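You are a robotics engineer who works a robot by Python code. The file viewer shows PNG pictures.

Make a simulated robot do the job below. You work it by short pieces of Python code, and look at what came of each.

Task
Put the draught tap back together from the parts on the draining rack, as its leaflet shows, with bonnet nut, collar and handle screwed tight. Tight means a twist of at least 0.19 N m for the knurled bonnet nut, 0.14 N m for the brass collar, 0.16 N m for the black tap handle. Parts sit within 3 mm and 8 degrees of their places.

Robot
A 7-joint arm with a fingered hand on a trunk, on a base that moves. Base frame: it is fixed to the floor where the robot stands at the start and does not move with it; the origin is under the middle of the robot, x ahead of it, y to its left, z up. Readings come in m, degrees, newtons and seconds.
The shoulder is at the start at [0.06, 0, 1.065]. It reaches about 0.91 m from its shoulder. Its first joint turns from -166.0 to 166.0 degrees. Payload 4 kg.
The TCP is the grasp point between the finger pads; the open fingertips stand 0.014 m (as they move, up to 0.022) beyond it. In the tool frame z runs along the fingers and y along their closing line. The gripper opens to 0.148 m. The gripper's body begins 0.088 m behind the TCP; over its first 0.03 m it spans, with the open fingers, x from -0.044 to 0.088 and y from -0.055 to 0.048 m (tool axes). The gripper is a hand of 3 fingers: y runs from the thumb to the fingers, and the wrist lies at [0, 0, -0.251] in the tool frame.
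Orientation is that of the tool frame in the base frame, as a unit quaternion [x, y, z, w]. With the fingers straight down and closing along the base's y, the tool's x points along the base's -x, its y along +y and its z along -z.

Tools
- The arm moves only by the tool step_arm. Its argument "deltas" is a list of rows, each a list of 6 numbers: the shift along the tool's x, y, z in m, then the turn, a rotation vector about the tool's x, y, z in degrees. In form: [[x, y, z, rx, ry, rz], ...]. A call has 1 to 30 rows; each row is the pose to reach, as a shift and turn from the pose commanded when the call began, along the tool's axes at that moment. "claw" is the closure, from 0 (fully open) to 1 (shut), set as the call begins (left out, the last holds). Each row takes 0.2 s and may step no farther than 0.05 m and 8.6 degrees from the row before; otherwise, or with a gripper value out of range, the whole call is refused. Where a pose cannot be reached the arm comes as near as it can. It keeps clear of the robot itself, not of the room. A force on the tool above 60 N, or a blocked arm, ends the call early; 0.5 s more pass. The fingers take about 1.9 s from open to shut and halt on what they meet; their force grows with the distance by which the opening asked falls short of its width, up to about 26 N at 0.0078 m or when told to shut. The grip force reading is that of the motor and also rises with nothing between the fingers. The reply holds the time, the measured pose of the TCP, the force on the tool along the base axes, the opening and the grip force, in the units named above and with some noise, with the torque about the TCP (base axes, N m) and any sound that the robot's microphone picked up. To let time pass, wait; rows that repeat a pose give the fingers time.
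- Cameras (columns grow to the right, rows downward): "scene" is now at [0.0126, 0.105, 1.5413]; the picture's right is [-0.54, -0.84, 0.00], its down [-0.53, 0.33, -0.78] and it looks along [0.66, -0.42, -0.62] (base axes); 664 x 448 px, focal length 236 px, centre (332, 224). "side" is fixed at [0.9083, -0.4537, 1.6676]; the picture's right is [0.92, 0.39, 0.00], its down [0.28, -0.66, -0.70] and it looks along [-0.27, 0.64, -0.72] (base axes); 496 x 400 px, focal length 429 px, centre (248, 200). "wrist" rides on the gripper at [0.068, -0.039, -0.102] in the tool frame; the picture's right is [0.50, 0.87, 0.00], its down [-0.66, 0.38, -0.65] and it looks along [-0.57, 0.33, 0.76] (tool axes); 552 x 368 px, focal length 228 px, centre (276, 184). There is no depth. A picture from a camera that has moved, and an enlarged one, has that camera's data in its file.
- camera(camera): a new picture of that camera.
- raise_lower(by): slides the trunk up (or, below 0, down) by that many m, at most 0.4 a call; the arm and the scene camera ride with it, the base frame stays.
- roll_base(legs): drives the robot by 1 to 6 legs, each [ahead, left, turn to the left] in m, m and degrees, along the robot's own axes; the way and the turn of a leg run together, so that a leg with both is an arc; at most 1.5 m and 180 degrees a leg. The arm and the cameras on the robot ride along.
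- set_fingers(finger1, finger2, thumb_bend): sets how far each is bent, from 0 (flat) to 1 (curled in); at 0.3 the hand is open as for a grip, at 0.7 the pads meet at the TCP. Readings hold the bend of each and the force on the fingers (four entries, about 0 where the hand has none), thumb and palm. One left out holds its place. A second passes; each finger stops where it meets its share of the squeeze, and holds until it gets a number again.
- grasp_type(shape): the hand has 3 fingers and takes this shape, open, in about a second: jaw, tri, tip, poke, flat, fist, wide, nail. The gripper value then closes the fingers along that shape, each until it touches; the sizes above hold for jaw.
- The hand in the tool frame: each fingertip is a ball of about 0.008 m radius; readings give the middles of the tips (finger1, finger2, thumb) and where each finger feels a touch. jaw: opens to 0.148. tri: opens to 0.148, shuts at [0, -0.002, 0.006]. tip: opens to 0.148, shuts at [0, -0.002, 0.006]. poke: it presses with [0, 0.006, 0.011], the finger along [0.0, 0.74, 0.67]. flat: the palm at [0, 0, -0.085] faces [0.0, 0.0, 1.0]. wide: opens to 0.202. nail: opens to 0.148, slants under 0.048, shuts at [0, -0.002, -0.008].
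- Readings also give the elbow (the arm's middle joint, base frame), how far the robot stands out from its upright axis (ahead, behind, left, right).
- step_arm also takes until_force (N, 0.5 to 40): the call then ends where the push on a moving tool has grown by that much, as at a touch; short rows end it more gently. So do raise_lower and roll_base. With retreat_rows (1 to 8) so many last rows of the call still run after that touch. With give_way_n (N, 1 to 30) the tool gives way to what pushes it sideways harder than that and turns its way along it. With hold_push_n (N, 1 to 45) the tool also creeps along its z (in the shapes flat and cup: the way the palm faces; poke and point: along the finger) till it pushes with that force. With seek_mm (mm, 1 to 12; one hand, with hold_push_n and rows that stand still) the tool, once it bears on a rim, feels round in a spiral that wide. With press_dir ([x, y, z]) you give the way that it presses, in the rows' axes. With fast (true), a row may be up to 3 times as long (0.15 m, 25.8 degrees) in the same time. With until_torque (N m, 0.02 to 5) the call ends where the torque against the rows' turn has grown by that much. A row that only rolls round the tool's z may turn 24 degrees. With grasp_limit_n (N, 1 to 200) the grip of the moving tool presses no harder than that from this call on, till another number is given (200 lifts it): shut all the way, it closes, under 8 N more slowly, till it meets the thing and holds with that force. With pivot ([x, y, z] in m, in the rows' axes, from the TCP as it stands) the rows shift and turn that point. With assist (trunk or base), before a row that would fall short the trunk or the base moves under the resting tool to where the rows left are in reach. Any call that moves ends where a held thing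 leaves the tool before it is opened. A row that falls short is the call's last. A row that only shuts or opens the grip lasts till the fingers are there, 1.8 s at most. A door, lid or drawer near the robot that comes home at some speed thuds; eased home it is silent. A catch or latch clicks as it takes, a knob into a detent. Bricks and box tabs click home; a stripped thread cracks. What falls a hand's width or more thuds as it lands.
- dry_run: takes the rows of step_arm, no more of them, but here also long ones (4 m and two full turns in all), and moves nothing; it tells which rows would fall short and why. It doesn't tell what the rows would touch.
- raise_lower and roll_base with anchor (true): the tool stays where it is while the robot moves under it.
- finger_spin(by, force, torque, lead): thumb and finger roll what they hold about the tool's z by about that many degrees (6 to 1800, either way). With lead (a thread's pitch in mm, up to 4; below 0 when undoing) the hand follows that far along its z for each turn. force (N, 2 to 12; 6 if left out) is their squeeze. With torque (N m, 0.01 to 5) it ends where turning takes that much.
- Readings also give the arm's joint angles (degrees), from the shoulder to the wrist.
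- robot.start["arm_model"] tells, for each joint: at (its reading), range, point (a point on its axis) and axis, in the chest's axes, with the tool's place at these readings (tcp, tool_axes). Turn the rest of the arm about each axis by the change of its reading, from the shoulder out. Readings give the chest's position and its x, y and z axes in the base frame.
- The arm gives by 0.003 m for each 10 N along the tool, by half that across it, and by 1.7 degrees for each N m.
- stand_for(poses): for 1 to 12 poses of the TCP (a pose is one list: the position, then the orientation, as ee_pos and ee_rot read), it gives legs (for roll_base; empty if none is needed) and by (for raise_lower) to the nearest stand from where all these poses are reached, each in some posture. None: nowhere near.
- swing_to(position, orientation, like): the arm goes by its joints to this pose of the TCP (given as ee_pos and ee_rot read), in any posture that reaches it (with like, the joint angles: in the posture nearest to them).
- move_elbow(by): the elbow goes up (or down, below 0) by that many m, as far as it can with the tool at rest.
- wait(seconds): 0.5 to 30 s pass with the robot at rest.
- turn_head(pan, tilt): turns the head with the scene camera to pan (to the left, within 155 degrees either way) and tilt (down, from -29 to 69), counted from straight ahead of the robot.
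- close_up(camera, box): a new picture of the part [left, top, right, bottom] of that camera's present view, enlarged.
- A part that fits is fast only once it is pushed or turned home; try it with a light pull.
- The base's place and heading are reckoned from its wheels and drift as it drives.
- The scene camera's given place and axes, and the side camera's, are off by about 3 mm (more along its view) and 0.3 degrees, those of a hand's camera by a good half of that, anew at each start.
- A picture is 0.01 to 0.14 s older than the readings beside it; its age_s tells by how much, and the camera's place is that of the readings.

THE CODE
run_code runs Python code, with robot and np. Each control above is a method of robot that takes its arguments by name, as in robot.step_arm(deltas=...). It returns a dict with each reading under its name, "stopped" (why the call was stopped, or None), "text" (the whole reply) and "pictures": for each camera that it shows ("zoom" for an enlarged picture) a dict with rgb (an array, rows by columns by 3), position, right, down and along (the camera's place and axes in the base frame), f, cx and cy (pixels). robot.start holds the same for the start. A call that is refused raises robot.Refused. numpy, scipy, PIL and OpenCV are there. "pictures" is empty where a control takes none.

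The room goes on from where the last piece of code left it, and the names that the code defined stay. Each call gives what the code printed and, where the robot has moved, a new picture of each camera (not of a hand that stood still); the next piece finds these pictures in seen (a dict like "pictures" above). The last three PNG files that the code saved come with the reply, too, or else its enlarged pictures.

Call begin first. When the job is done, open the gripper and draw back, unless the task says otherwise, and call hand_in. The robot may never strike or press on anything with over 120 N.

Request:
begin()

```text
The code runs in /workdir/runs/start0.
time_s: 0.0
ee_pos: [0.3975, -0.0099, 1.1804]
ee_rot: [0.0, 1.0, 0.0, 0.0]
contact_force: [0.6, 1.1, 0.8]
ft_torque: [0.0, 0.01, 0.02]
gripper_width: 0.1478
finger_force: 0.1
shape: jaw
bend: [0.3, 0.3, 0.3]
finger forces: [0.1, 0.1, 0.0, 0.1, 0.0, 0.0]
fingertips: [[0.0702, 0.0403, 0.0056], [-0.0703, 0.0409, 0.0059], [0.0008, -0.0819, 0.0061]]
joint angles: [-14.3, -4.4, -14.8, 95.8, -1.1, 88.4, -90.5]
elbow: [0.0713, -0.0087, 1.4038]
trunk travel left (down, up): [-0.5, 0.09]
robot x, y, heading: [0.0015, -0.0004, -0.2]
stands out: [0.478, 0.285, 0.323, 0.261]
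chest position: [-0.0002, -0.0005, 1.065]
chest axes: [[1.0, 0.0, 0.0], [0.0, 1.0, -0.0001], [0.0, 0.0001, 1.0]]
head pan, tilt: [-32.4, 38.6]
at 0 s; pictures: scene, wrist, side
```

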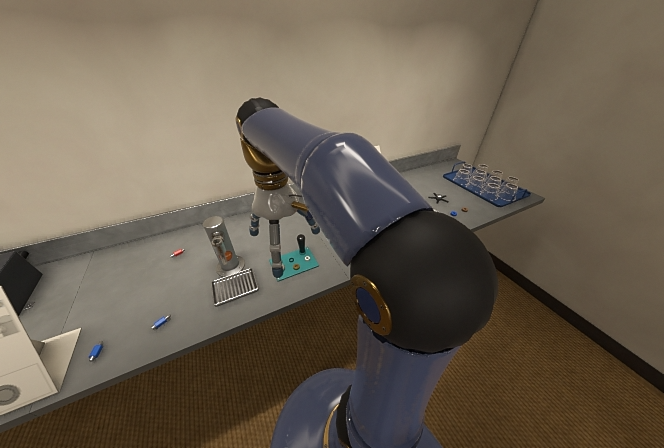

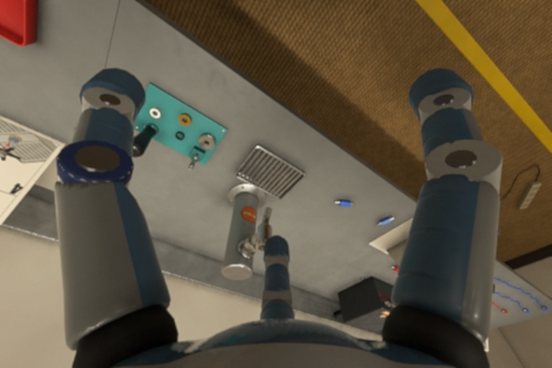

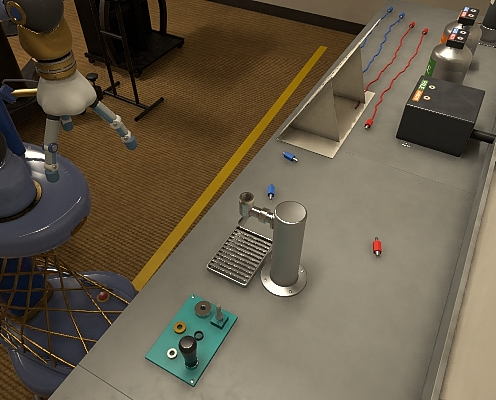

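```python
from PIL import Image
import json
print(robot.start.keys())
print(robot.start['arm_model'])
def save(p,name,scale=1):
    im=Image.fromarray(p['rgb'])
    if scale!=1: im=im.resize((int(im.width*scale),int(im.height*scale)),Image.LANCZOS)
    im.save(name)
r=robot.close_up(camera='side',box=[135,280,255,390]); z1=r['pictures']['zoom']; print({k:v for k,v in z1.items() if k!='rgb'}, z1['rgb'].shape)
r=robot.close_up(camera='side',box=[200,180,330,300]); z2=r['pictures']['zoom']
r=robot.close_up(camera='wrist',box=[0,100,130,250]); z3=r['pictures']['zoom']
save(z1,'a.png',1.5);save(z2,'b.png',1.5);save(z3,'c.png',1.5)
```

```text
dict_keys(['stopped', 'text', 'time_s', 'ee_pos', 'ee_rot', 'contact_force', 'ft_torque', 'gripper_width', 'finger_force', 'shape', 'bend', 'finger forces', 'fingertips', 'joint angles', 'elbow', 'trunk travel left (down, up)', 'robot x, y, heading', 'stands out', 'chest position', 'chest axes', 'head pan, tilt', 'pictures', 'arm_model'])
{'at': [-14.26, -4.38, -14.83, 95.8, -1.12, 88.42, -90.5], 'range': [[-164.0, 164.0], [-84.0, 118.0], [-147.0, 147.0], [2.0, 147.0], [-164.0, 164.0], [-115.0, 115.0], [-172.0, 172.0]], 'point': [[0.06, -0.0001, -0.1617], [0.06, -0.0001, 0.0002], [0.0525, -0.002, 0.1009], [0.0715, -0.0068, 0.3385], [0.1759, -0.0084, 0.3722], [0.3957, -0.0103, 0.3661], [0.3958, -0.0103, 0.2961]], 'axis': [[0.0, 0.0001, -1.0], [-0.2464, 0.9692, 0.0001], [-0.074, -0.0189, 0.9971], [0.0092, 0.9998, 0.0196], [0.9996, -0.0087, -0.0274], [0.0087, 1.0, 0.0001], [0.0001, 0.0001, -1.0]], 'slides': [False, False, False, False, False, False, False], 'tcp': [0.3958, -0.0103, 0.1155], 'tool_axes': [[-1.0, -0.0001, -0.0001], [-0.0001, 1.0, 0.0001], [0.0001, 0.0001, -1.0]]}
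{'position': array([ 0.9083, -0.4537,  1.6676]), 'right': array([0.9191, 0.394 , 0.    ]), 'down': array([ 0.2826, -0.6592, -0.6969]), 'along': array([-0.2746,  0.6405, -0.7172]), 'f': 1559.5, 'cx': 440.7, 'cy': -290.9, 'age_s': 0.094} (400, 496, 3)
at 0 s; pictures: a.png, b.png, c.png
```

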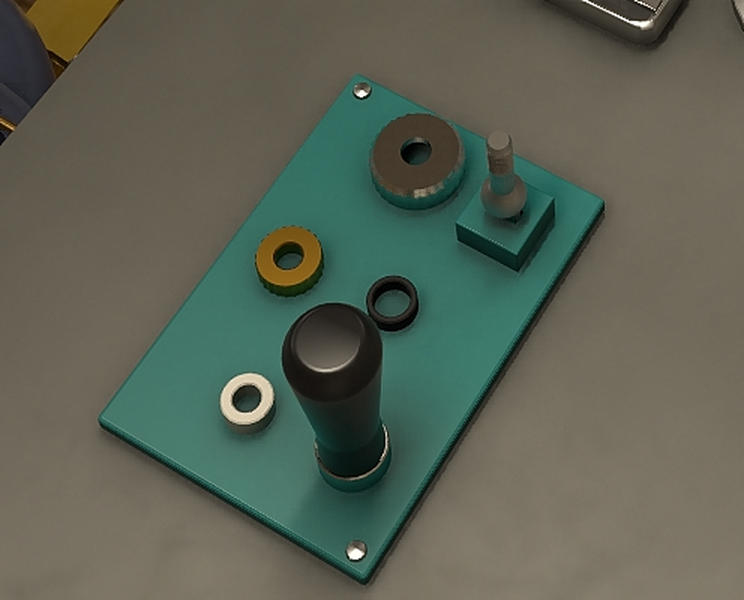

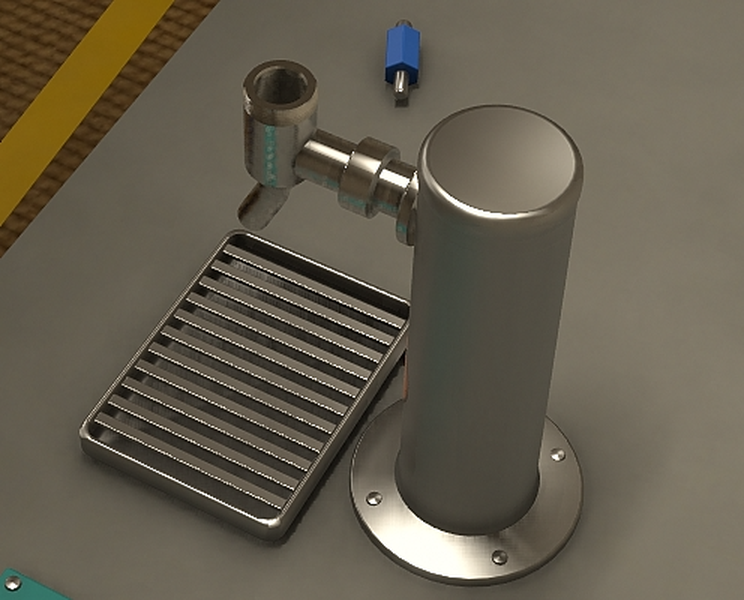

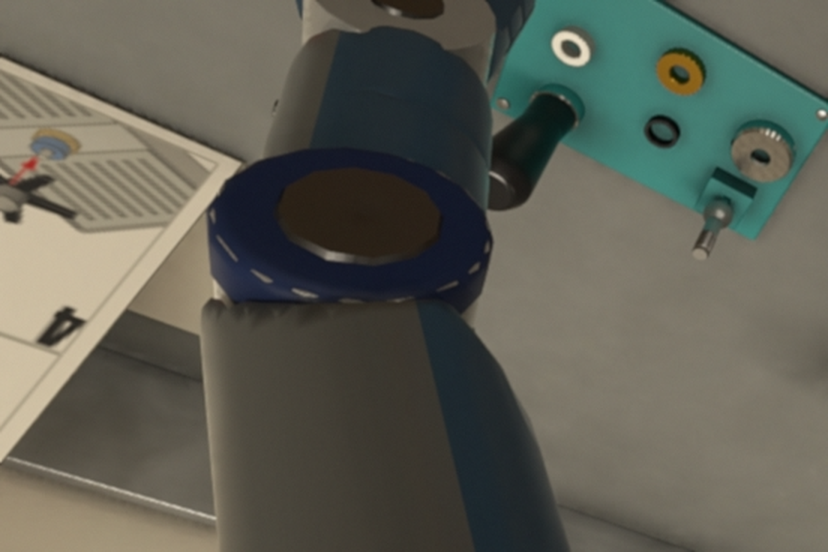

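```python
r=robot.turn_head(pan=35,tilt=40)
p=robot.camera(camera='scene')['pictures']['scene']; save(p,'a.png',1.5)
r=robot.turn_head(pan=-45,tilt=35)
p=robot.camera(camera='scene')['pictures']['scene']; save(p,'b.png',1.5)
```

```text
at 4 s; pictures: scene, wrist, side, a.png, b.png
```

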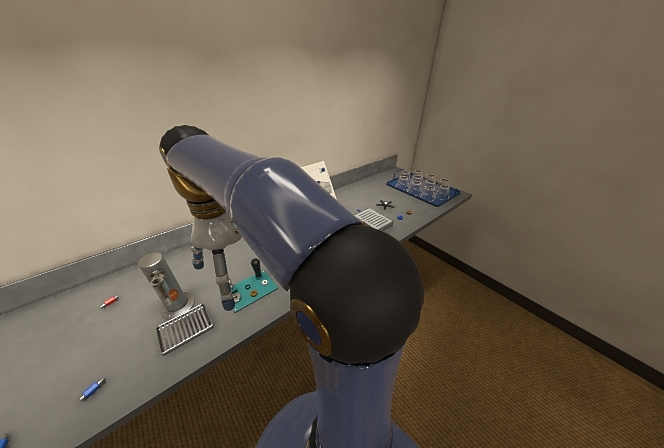

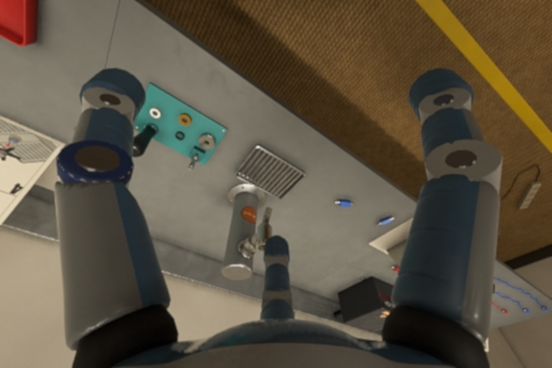

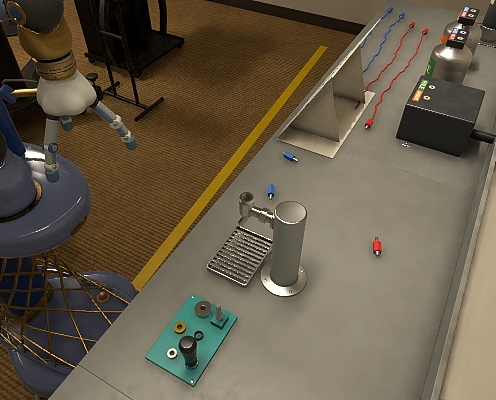

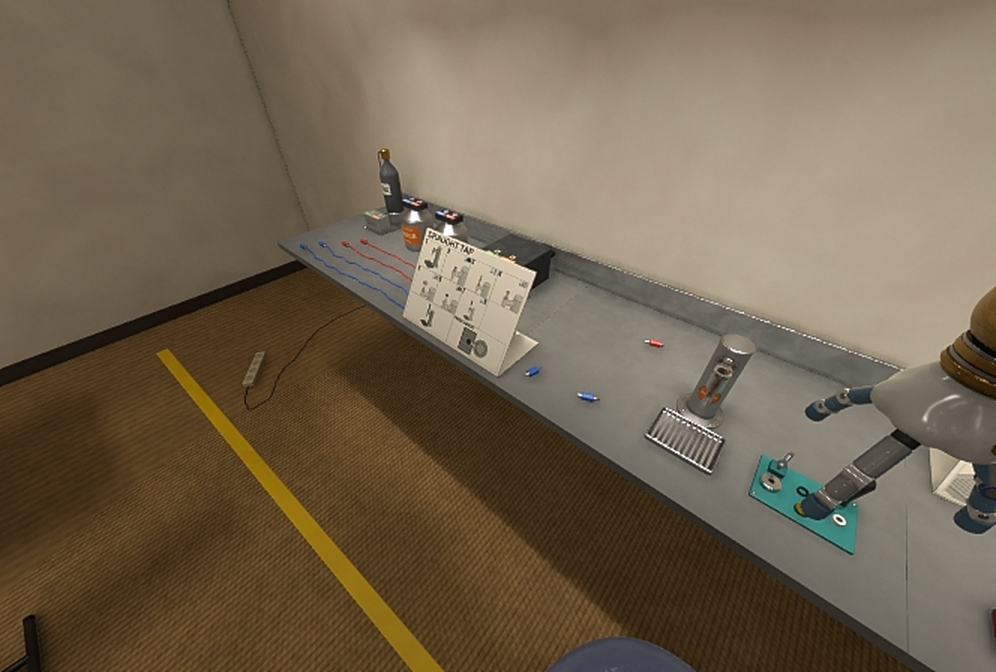

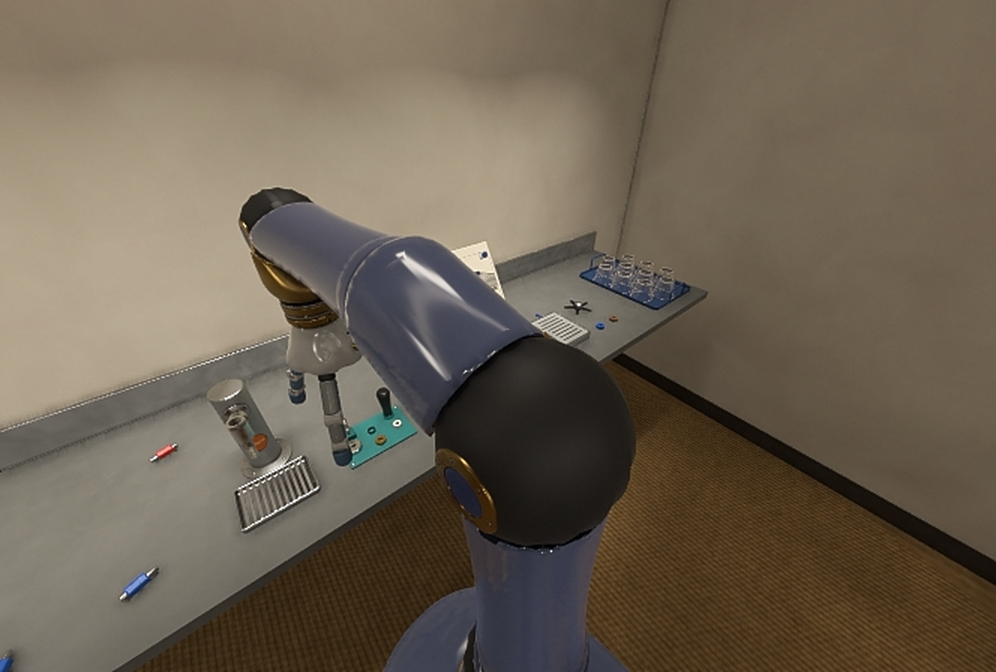

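```python
r=robot.turn_head(pan=40,tilt=36)
p=robot.camera(camera='scene')['pictures']['scene']; save(p,'a.png',1.5)
z=robot.close_up(camera='scene',box=[275,150,385,265])['pictures']['zoom']; save(z,'b.png',2)
print(z['rgb'].shape)
```

```text
(448, 664, 3)
at 6 s; pictures: scene, wrist, side, a.png, b.png
```

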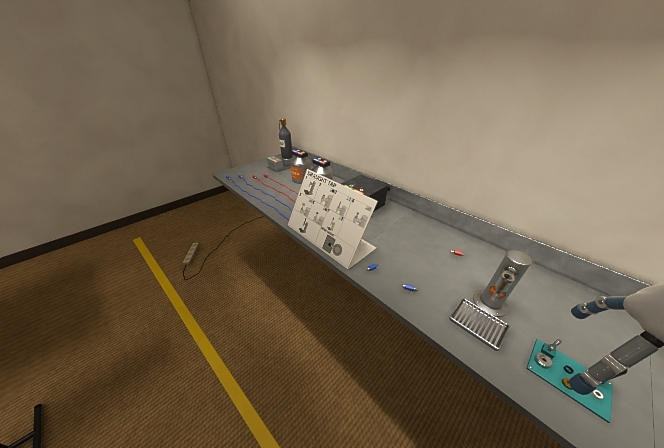

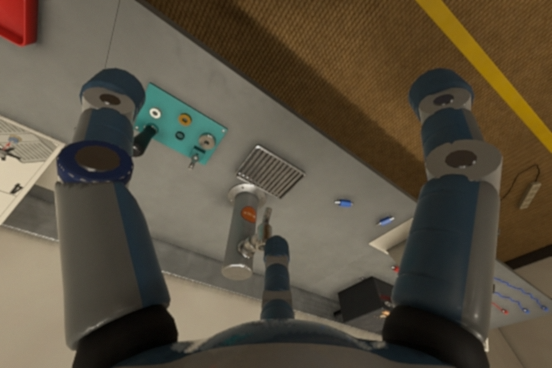

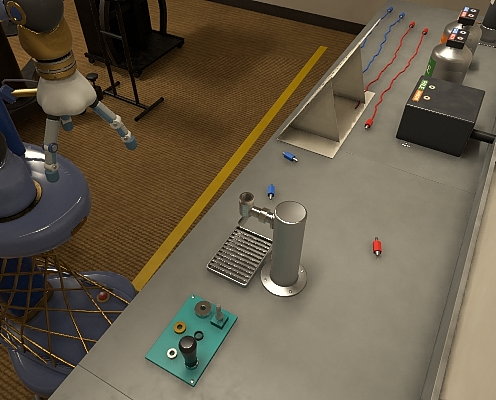

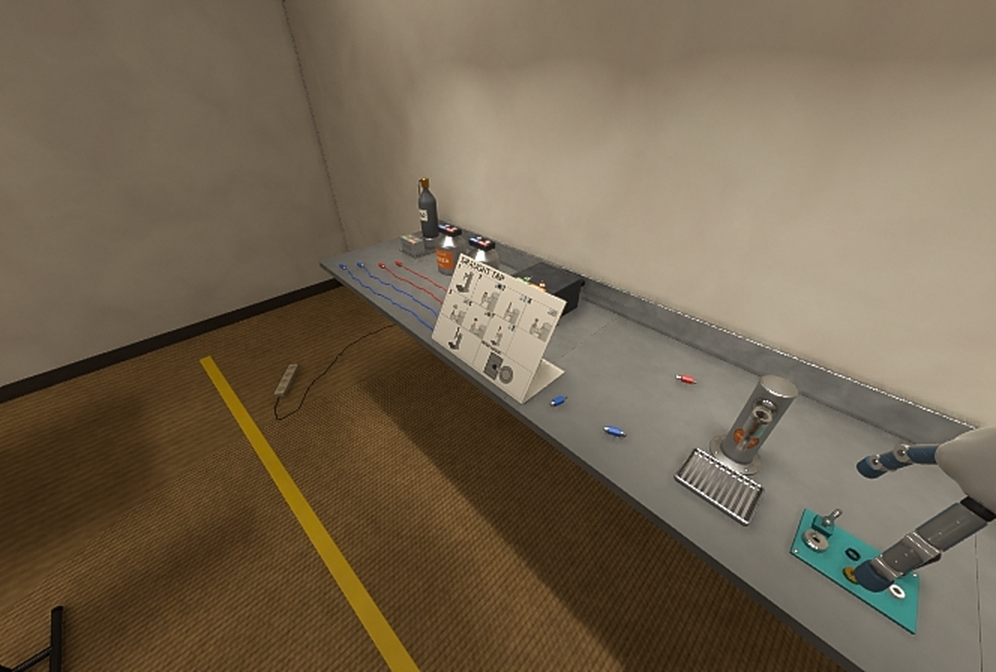

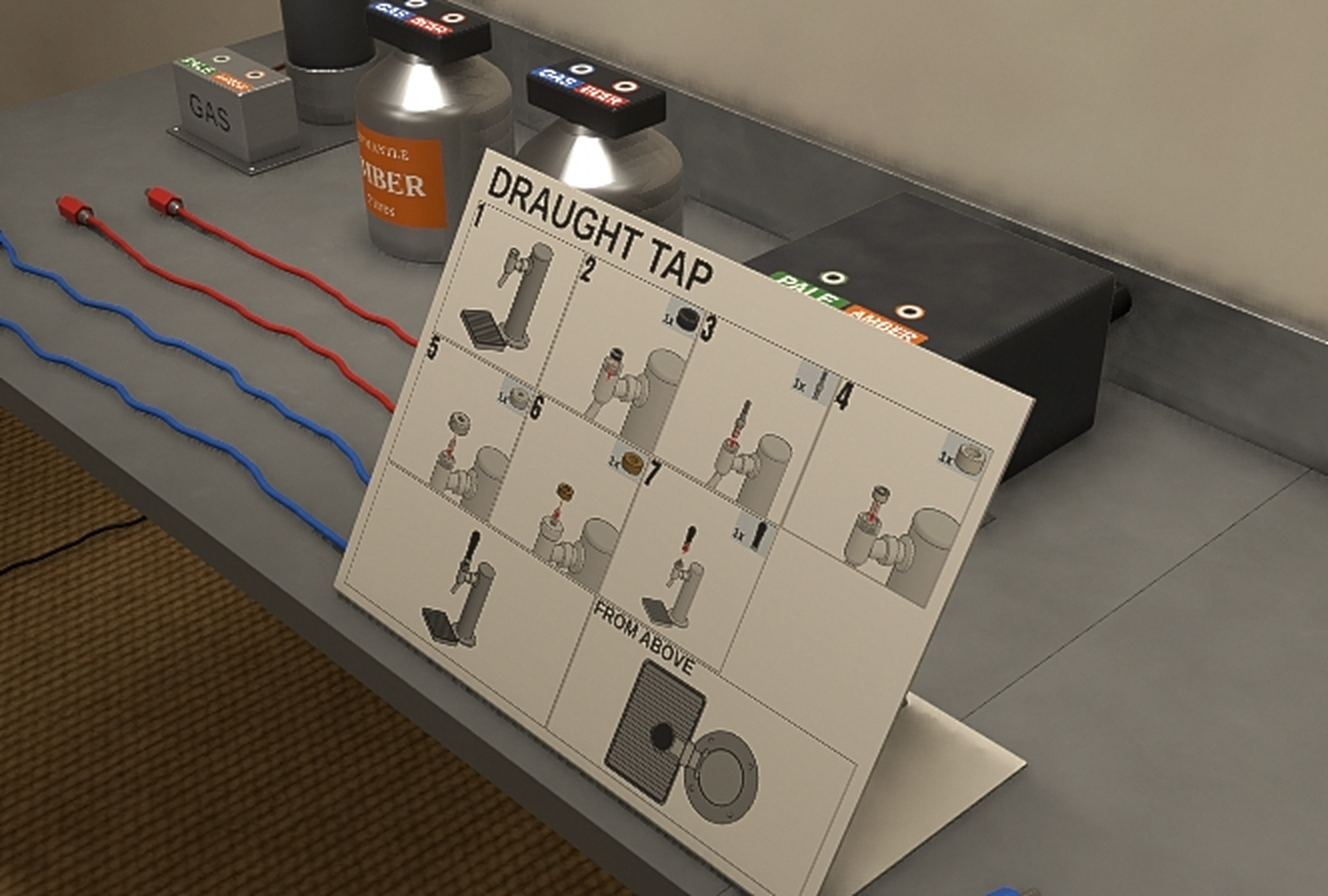

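```python
from scipy.spatial.transform import Rotation as Rot
import cv2
def ray(p,u,v):
    d=np.array(p['along'])+np.array(p['right'])*(u-p['cx'])/p['f']+np.array(p['down'])*(v-p['cy'])/p['f']
    return np.array(p['position']),d/np.linalg.norm(d)
def tri(*obs):
    A=np.zeros((3,3));b=np.zeros(3);rs=[]
    for p,u,v in obs:
        o,d=ray(p,u,v);M=np.eye(3)-np.outer(d,d);A+=M;b+=M@o;rs.append((o,M))
    x=np.linalg.solve(A,b)
    return x,[float(np.linalg.norm(M@(x-o))) for o,M in rs]
def onz(p,u,v,z):
    o,d=ray(p,u,v);return o+d*(z-o[2])/d[2]
def proj(p,X):
    q=np.array(X)-np.array(p['position'])
    z=q@np.array(p['along'])
    return np.array([p['cx']+p['f']*(q@np.array(p['right']))/z,p['cy']+p['f']*(q@np.array(p['down']))/z])
def zoom(cam,box): return robot.close_up(camera=cam,box=[float(b) for b in box])['pictures']['zoom']
np.set_printoptions(precision=4,suppress=True)
r=robot.turn_head(pan=-2,tilt=45)
p=robot.camera(camera='scene')['pictures']['scene']; save(p,'a.png',1.5)
s1=zoom('scene',[290,160,410,260]); save(s1,'b.png',1.5)
```

```text
at 7 s; pictures: scene, wrist, side, a.png, b.png
```

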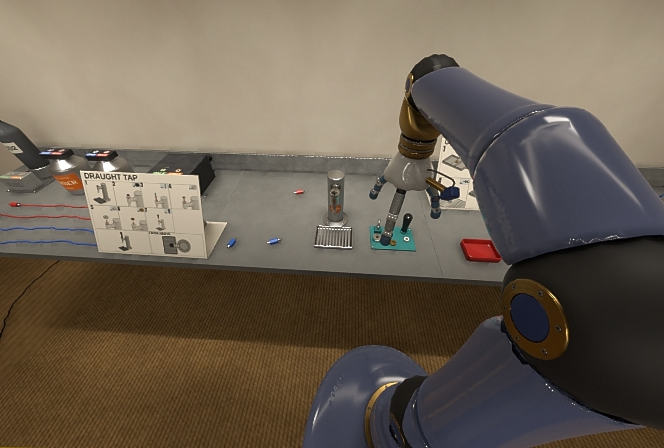

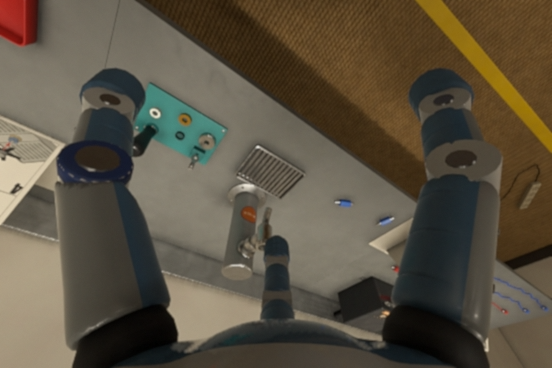

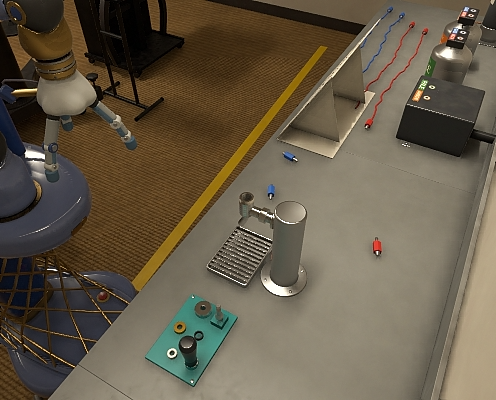

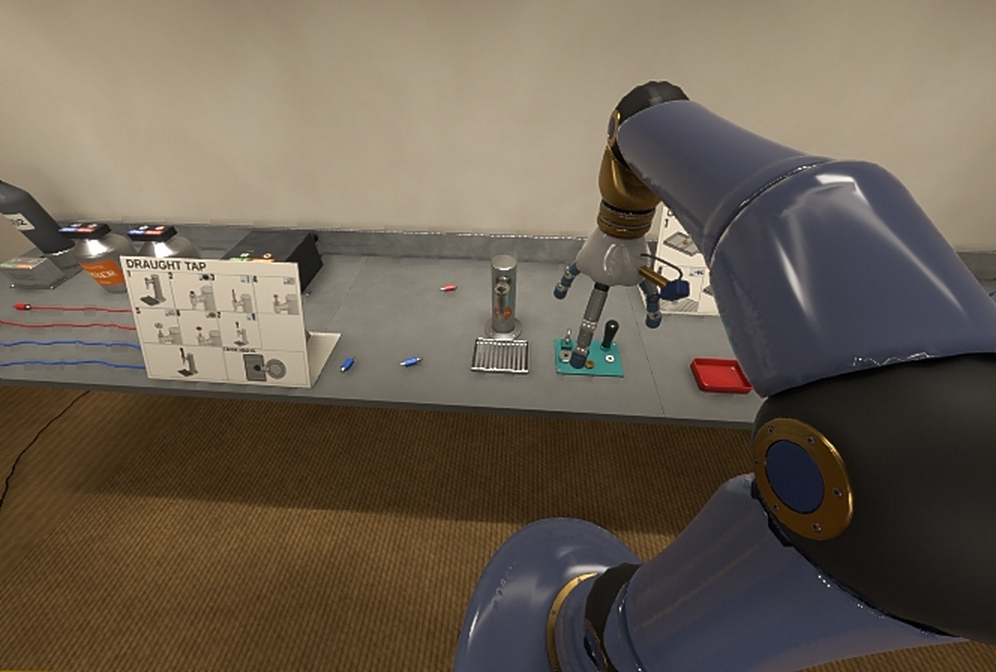

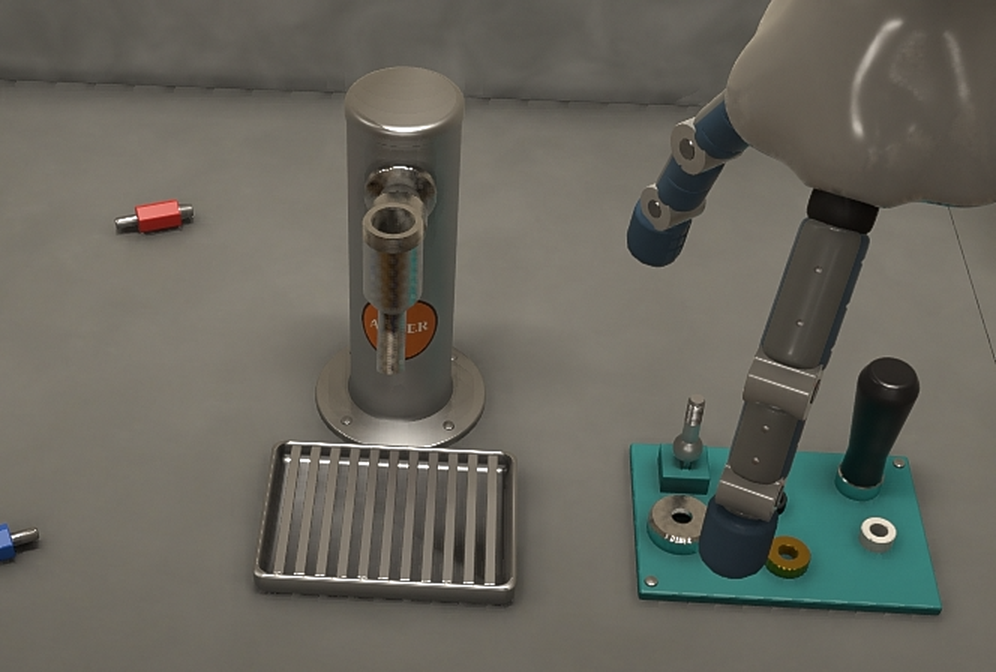

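```python
def T(a,b,za=z1): 
    return tri((za,a[0]/1.5,a[1]/1.5),(s1,b[0]/1.5,b[1]/1.5))
print('screw1',T((362,91),(651,581)))
print('screw2',T((356,550),(899,463)))
print('white',T((246,398),(878,529)))
print('collar',T((289,255),(788,552)))
print('nut',T((416,150),(682,515)))
print('levertop',T((499,140),(696,399)))
print('ball',T((504,197),(687,447)))
print('handletop',T((331,337),(889,373)))
print('body',T((280,84),(391,220),z2))
print('coltop',T((501,157),(405,97),z2))
z=zoom('scene',[85,165,205,260]); save(z,'a.png',2)
```

```text
screw1 (array([ 0.5946, -0.0293,  0.8304]), [0.0017034494018270242, 0.0017034494018270193])
screw2 (array([ 0.6814, -0.195 ,  0.8314]), [0.001559813978246873, 0.00155981397824691])
white (array([ 0.6207, -0.1646,  0.8403]), [0.0019243913171628363, 0.0019243913171628616])
collar (array([ 0.6063, -0.1087,  0.8391]), [0.0014271323539982407, 0.00142713235399822])
nut (array([ 0.632 , -0.0515,  0.8442]), [0.0016127026836728147, 0.0016127026836727815])
levertop (array([ 0.6757, -0.0603,  0.8952]), [0.0017934423685910155, 0.0017934423685910653])
ball (array([ 0.6761, -0.061 ,  0.8549]), [0.0020622916371352065, 0.002062291637135263])
handletop (array([ 0.6648, -0.1636,  0.9227]), [0.0017694112366680812, 0.0017694112366680452])
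body (array([0.6619, 0.1174, 1.0391]), [0.002059027119235882, 0.002059027119235883])
coltop (array([0.7608, 0.1064, 1.0473]), [0.0013417774228100226, 0.0013417774228100415])
at 7 s; pictures: a.png
```

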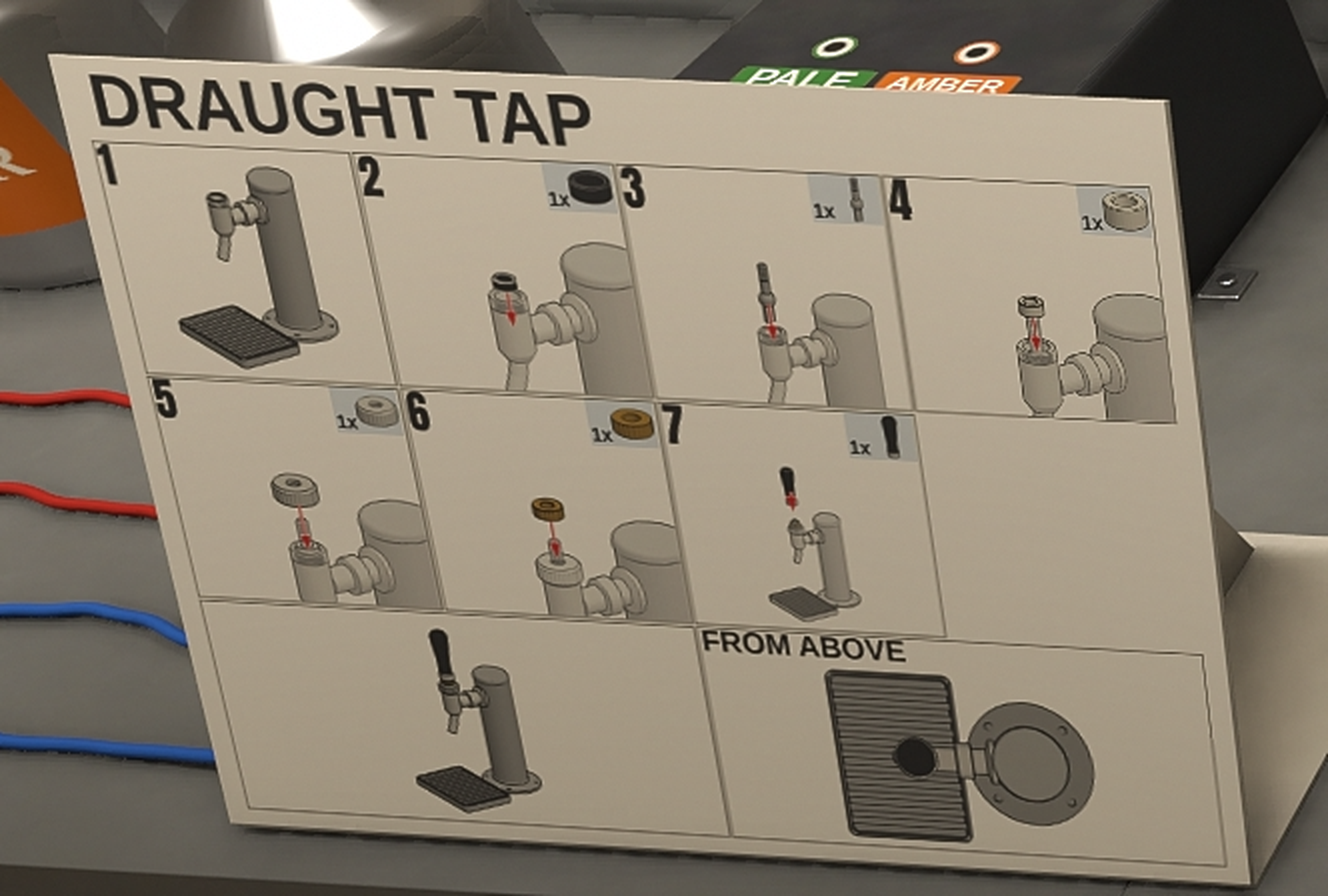

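```python
r=robot.raise_lower(by=0.05)
r=robot.roll_base(legs=[[0.15,0.02,0]])
print(r['text'])
p=robot.camera(camera='scene')['pictures']['scene']; save(p,'a.png',1.5)
```

```text
time_s: 10.3
ee_pos: [0.5522, 0.0087, 1.2313]
ee_rot: [0.003, 1.0, -0.001, -0.001]
contact_force: [0.6, -0.4, 0.6]
ft_torque: [-0.01, 0.02, 0.02]
gripper_width: 0.1478
finger_force: 0.0
shape: jaw
bend: [0.3, 0.3, 0.3]
finger forces: [0.0, 0.0, 0.0, 0.0, 0.0, 0.0]
fingertips: [[0.0702, 0.0403, 0.0056], [-0.0703, 0.0409, 0.0059], [0.0008, -0.0819, 0.0061]]
joint angles: [-14.3, -4.4, -14.8, 95.8, -1.1, 88.5, -90.4]
elbow: [0.2263, 0.0104, 1.4542]
trunk travel left (down, up): [-0.55, 0.04]
robot x, y, heading: [0.1552, 0.017, -0.2]
stands out: [0.479, 0.302, 0.329, 0.282]
chest position: [0.1567, 0.0203, 1.1154]
chest axes: [[1.0, -0.0028, -0.0004], [0.0028, 1.0, -0.0002], [0.0004, 0.0002, 1.0]]
head pan, tilt: [-2.0, 45.0]
at 10 s; pictures: scene, wrist, side, a.png
```

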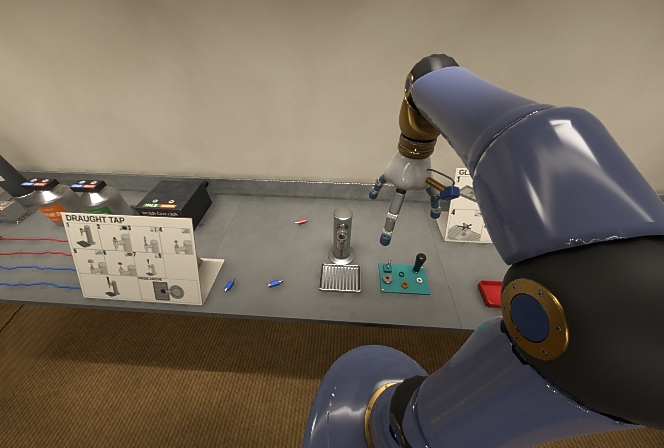

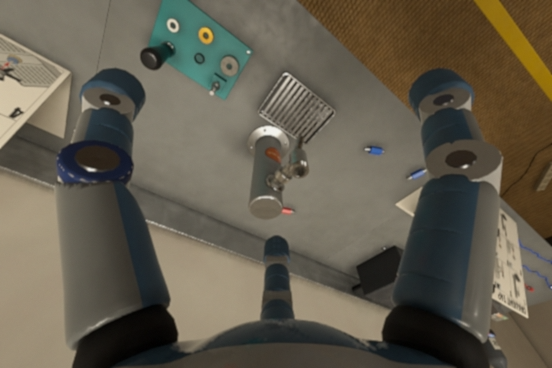

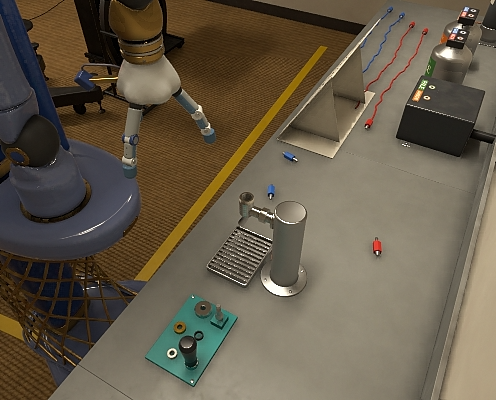

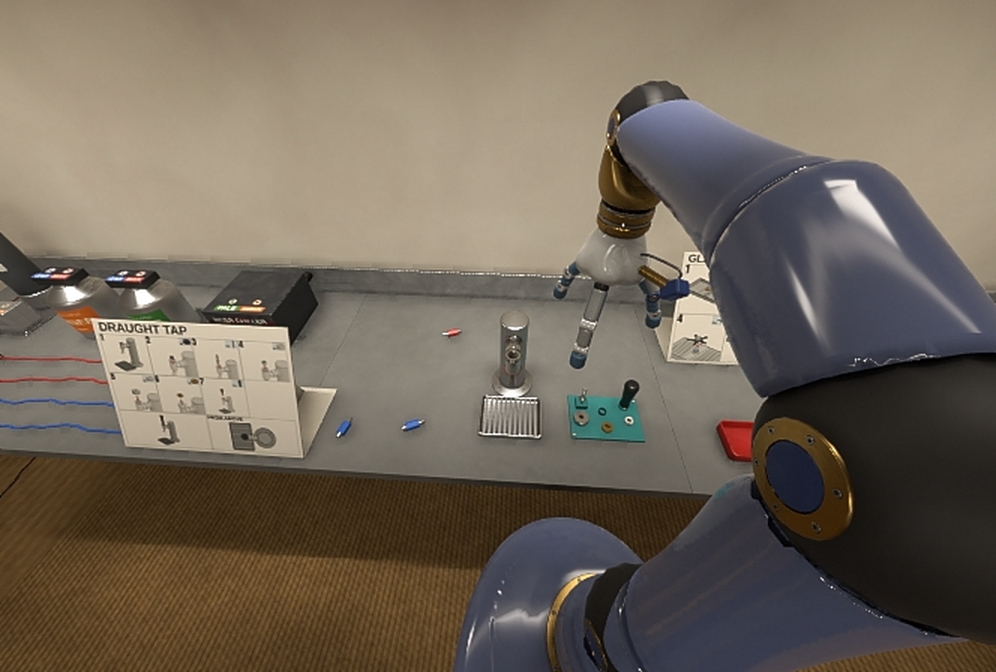

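```python
rs=[robot.wait(seconds=0.5) for i in range(6)]
for r in rs: print(r['ee_pos'],r['ee_rot'],r['contact_force'],r['ft_torque'],r['joint angles'])
print(rs[-1]['text'])
p=robot.camera(camera='wrist'); print({k:v for k,v in p.items() if k!='pictures'}); print({k:v for k,v in p['pictures']['wrist'].items() if k!='rgb'})
z=zoom('scene',[85,215,200,290]); save(z,'a.png',2)
s2=zoom('scene',[350,235,460,310]); save(s2,'b.png',2)
```

```text
[0.5525, 0.0087, 1.2301] [0.003, 1.0, -0.001, -0.001] [-0.1, -0.4, 0.3] [-0.02, 0.02, 0.01] [-14.3, -4.4, -14.8, 95.8, -1.1, 88.5, -90.4]
[0.5525, 0.0087, 1.2301] [0.003, 1.0, -0.001, -0.001] [0.1, -0.4, 0.2] [0.01, 0.01, 0.0] [-14.3, -4.4, -14.8, 95.8, -1.1, 88.5, -90.4]
[0.5525, 0.0087, 1.2301] [0.003, 1.0, -0.001, -0.001] [-0.2, -0.2, 0.4] [0.05, -0.01, 0.02] [-14.3, -4.4, -14.8, 95.8, -1.1, 88.5, -90.4]
[0.5525, 0.0087, 1.2301] [0.003, 1.0, -0.001, -0.001] [-0.3, -0.3, -0.7] [0.01, 0.02, 0.02] [-14.3, -4.4, -14.8, 95.8, -1.1, 88.5, -90.4]
[0.5525, 0.0087, 1.2301] [0.003, 1.0, -0.001, -0.001] [0.3, 0.0, -1.2] [0.03, 0.01, 0.01] [-14.3, -4.4, -14.8, 95.8, -1.1, 88.5, -90.4]
[0.5525, 0.0087, 1.2301] [0.003, 1.0, -0.001, -0.001] [0.5, -0.1, 0.3] [-0.05, -0.01, -0.01] [-14.3, -4.4, -14.8, 95.7, -1.1, 88.5, -90.4]
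time_s: 13.3
ee_pos: [0.5525, 0.0087, 1.2301]
ee_rot: [0.003, 1.0, -0.001, -0.001]
contact_force: [0.5, -0.1, 0.3]
mean force: [0.03, -0.14, 0.14]
ft_torque: [-0.05, -0.01, -0.01]
gripper_width: 0.1478
finger_force: 0.1
shape: jaw
bend: [0.3, 0.3, 0.3]
finger forces: [0.1, 0.1, 0.0, 0.0, 0.1, 0.0]
fingertips: [[0.0702, 0.0403, 0.0056], [-0.0703, 0.0409, 0.0059], [0.0008, -0.0819, 0.0061]]
joint angles: [-14.3, -4.4, -14.8, 95.7, -1.1, 88.5, -90.4]
elbow: [0.2263, 0.0104, 1.4542]
trunk travel left (down, up): [-0.55, 0.04]
robot x, y, heading: [0.1548, 0.0169, -0.2]
stands out: [0.478, 0.302, 0.329, 0.282]
chest position: [0.1565, 0.0192, 1.1142]
chest axes: [[1.0, -0.0028, 0.0], [0.0028, 1.0, -0.0001], [0.0, 0.0001, 1.0]]
head pan, tilt: [-2.0, 45.0]
{'stopped': None, 'text': 'taken', 'taken': ''}
{'position': array([ 0.4833, -0.0292,  1.333 ]), 'right': array([-0.4984,  0.867 , -0.0001]), 'down': array([0.6558, 0.3771, 0.654 ]), 'along': array([ 0.5669,  0.3259, -0.7565]), 'f': 227.7, 'cx': 276.0, 'cy': 184.0, 'age_s': 0.105}
at 13 s; pictures: scene, wrist, side, a.png, b.png
```

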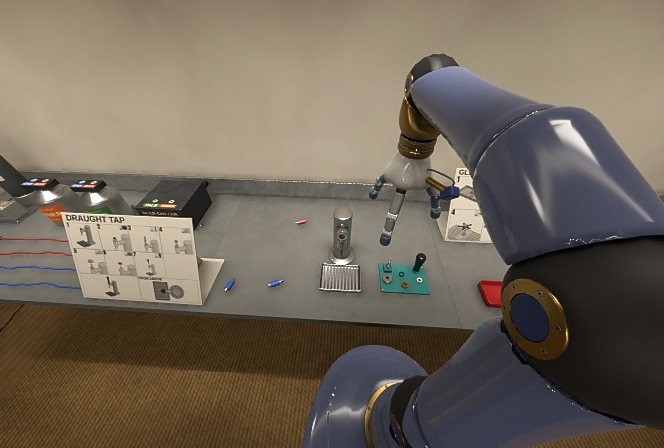

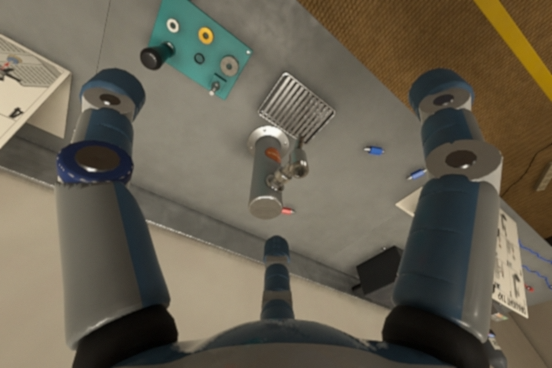

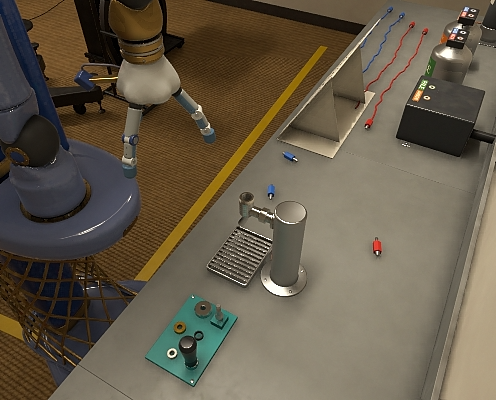

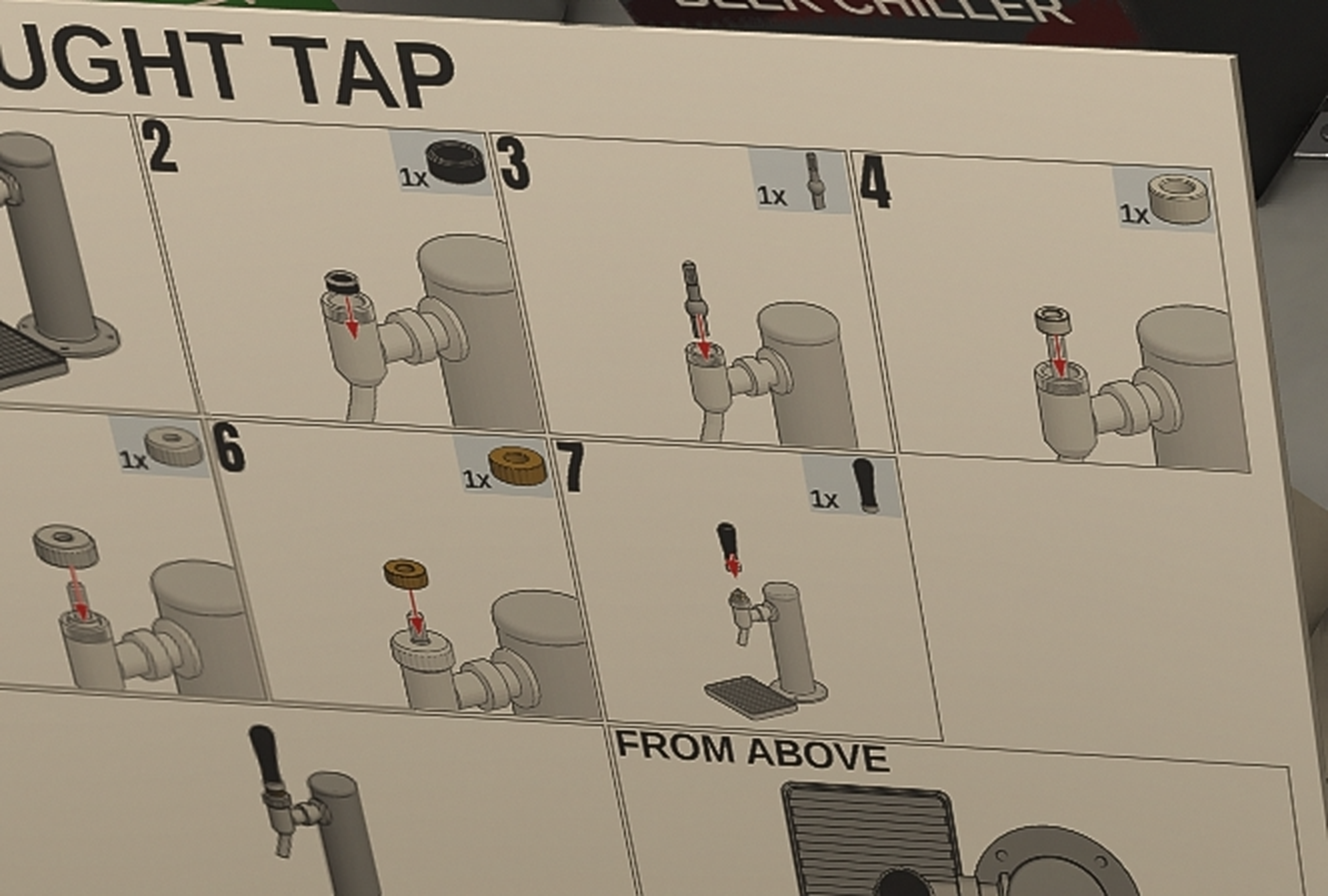

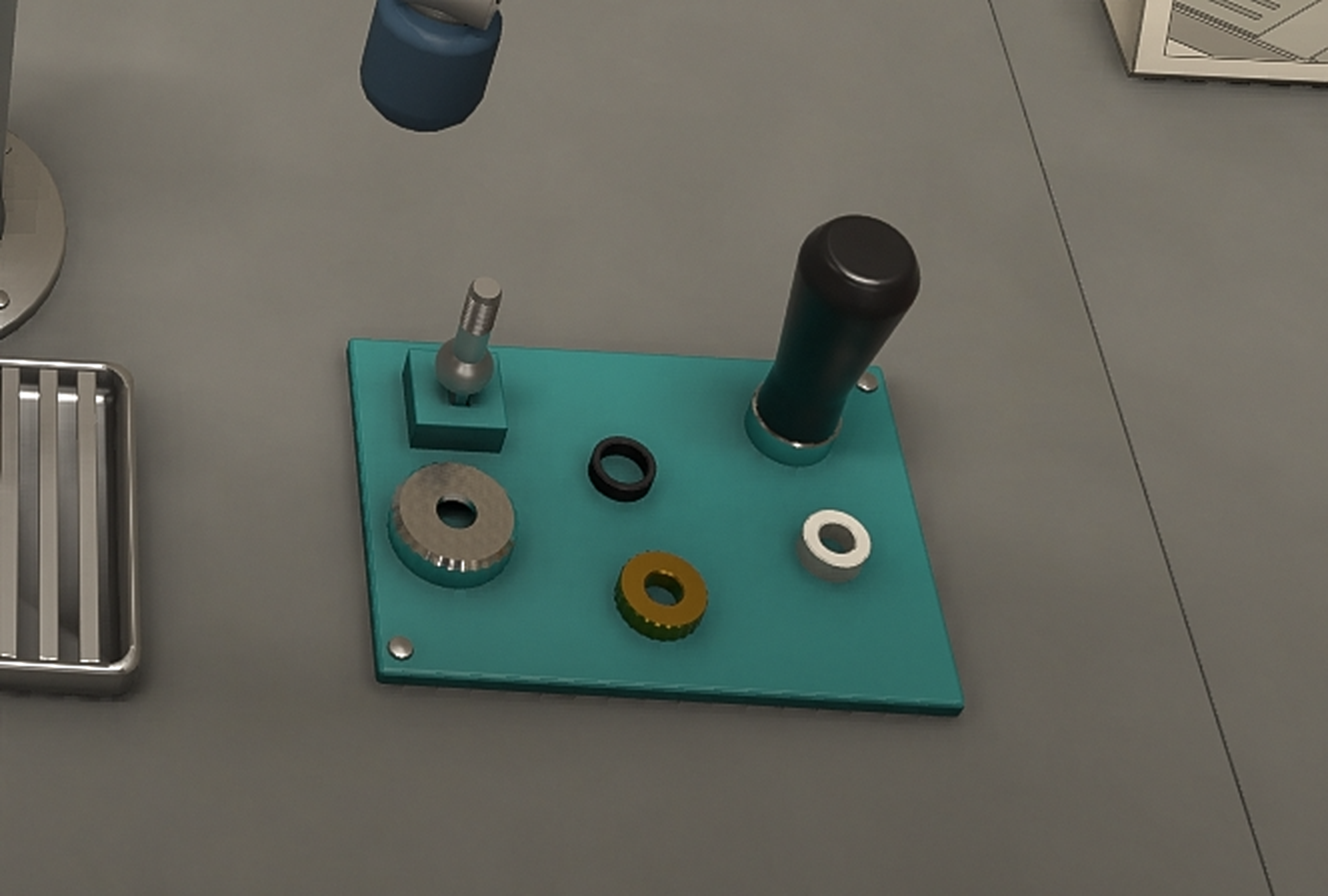

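```python
R0=np.diag([-1.,1.,-1.])
def Rpsi(psi): return Rot.from_euler('z',psi,degrees=True).as_matrix()@R0
S={'r':rs[-1]}
def upd(r):
    S['r']=r; return r
def pose():
    r=S['r']; return np.array(r['ee_pos']),Rot.from_quat(r['ee_rot']).as_matrix()
def brief(r=None):
    r=r or S['r']
    R=Rot.from_quat(r['ee_rot']).as_matrix()
    psi=np.degrees(np.arctan2(-R[1,0],-R[0,0]))
    print('t',r['time_s'],'pos',r['ee_pos'],'psi %.1f'%psi,'zax',np.round(R[:,2],3),'F',r.get('mean force',r['contact_force']),'T',r['ft_torque'],'w',r['gripper_width'],'ff',r['finger_force'],'stop',r['stopped'])
def rows_to(P,R=None,step=0.03,rstep=7,hold=0):
    p,Rc=pose()
    if R is None: R=Rc
    d=Rc.T@(np.array(P)-p); rv=Rot.from_matrix(Rc.T@R).as_rotvec(degrees=True)
    n=int(max(1,np.ceil(np.linalg.norm(d)/step),np.ceil(np.linalg.norm(rv)/rstep)))
    rows=[list(d*k/n)+list(rv*k/n) for k in range(1,n+1)]
    rows+= [rows[-1]]*hold
    return [[float(x) for x in row] for row in rows]
def go(P,R=None,step=0.03,rstep=7,hold=1,fine=0,**kw):
    while True:
        rows=rows_to(P,R,step,rstep,hold)
        if len(rows)<=30: break
        r=upd(robot.step_arm(deltas=rows[:24],**kw))
        if r['stopped']: print('STOP',r['stopped']); return r
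    r=upd(robot.step_arm(deltas=rows,**kw))
    if r['stopped']: print('STOP',r['stopped']); return r
    for i in range(fine):
        p,Rc=pose()
        e=np.linalg.norm(p-np.array(P)); ea=0 if R is None else Rot.from_matrix(Rc.T@R).magnitude()
        if e<0.00025 and ea<0.003: break
        r=upd(robot.step_arm(deltas=rows_to(P,R,step,rstep,1),**kw))
        if r['stopped']: print('STOP',r['stopped']); return r
    return r
def wz(X,half=46,cam='wrist'):
    p=robot.camera(camera=cam)['pictures'][cam]
    u,v=proj(p,X); H,W=p['rgb'].shape[:2]
    hv=half*H/W
    u=min(max(u,half),W-half); v=min(max(v,hv),H-hv)
    z=zoom(cam,[u-half,v-hv,u+half,v+hv]); z['ee']=pose(); return z
TAP=np.array([0.662,0.117,1.039])
r=go([0.662,0.117,1.11],Rpsi(0),fine=1); brief(); print(r['joint angles'])
w=wz(TAP); save(w,'a.png',2)
```

```text
t 15.8 pos [0.6612, 0.1171, 1.1097] psi -0.2 zax [ 0.002 -0.002 -1.   ] F [0.0, 0.8, 0.1] T [0.01, 0.0, -0.03] w 0.1478 ff 0.1 stop None
[-19.5, 17.8, -8.9, 90.2, 2.6, 72.2, -79.7]
at 16 s; pictures: scene, wrist, side, a.png
```

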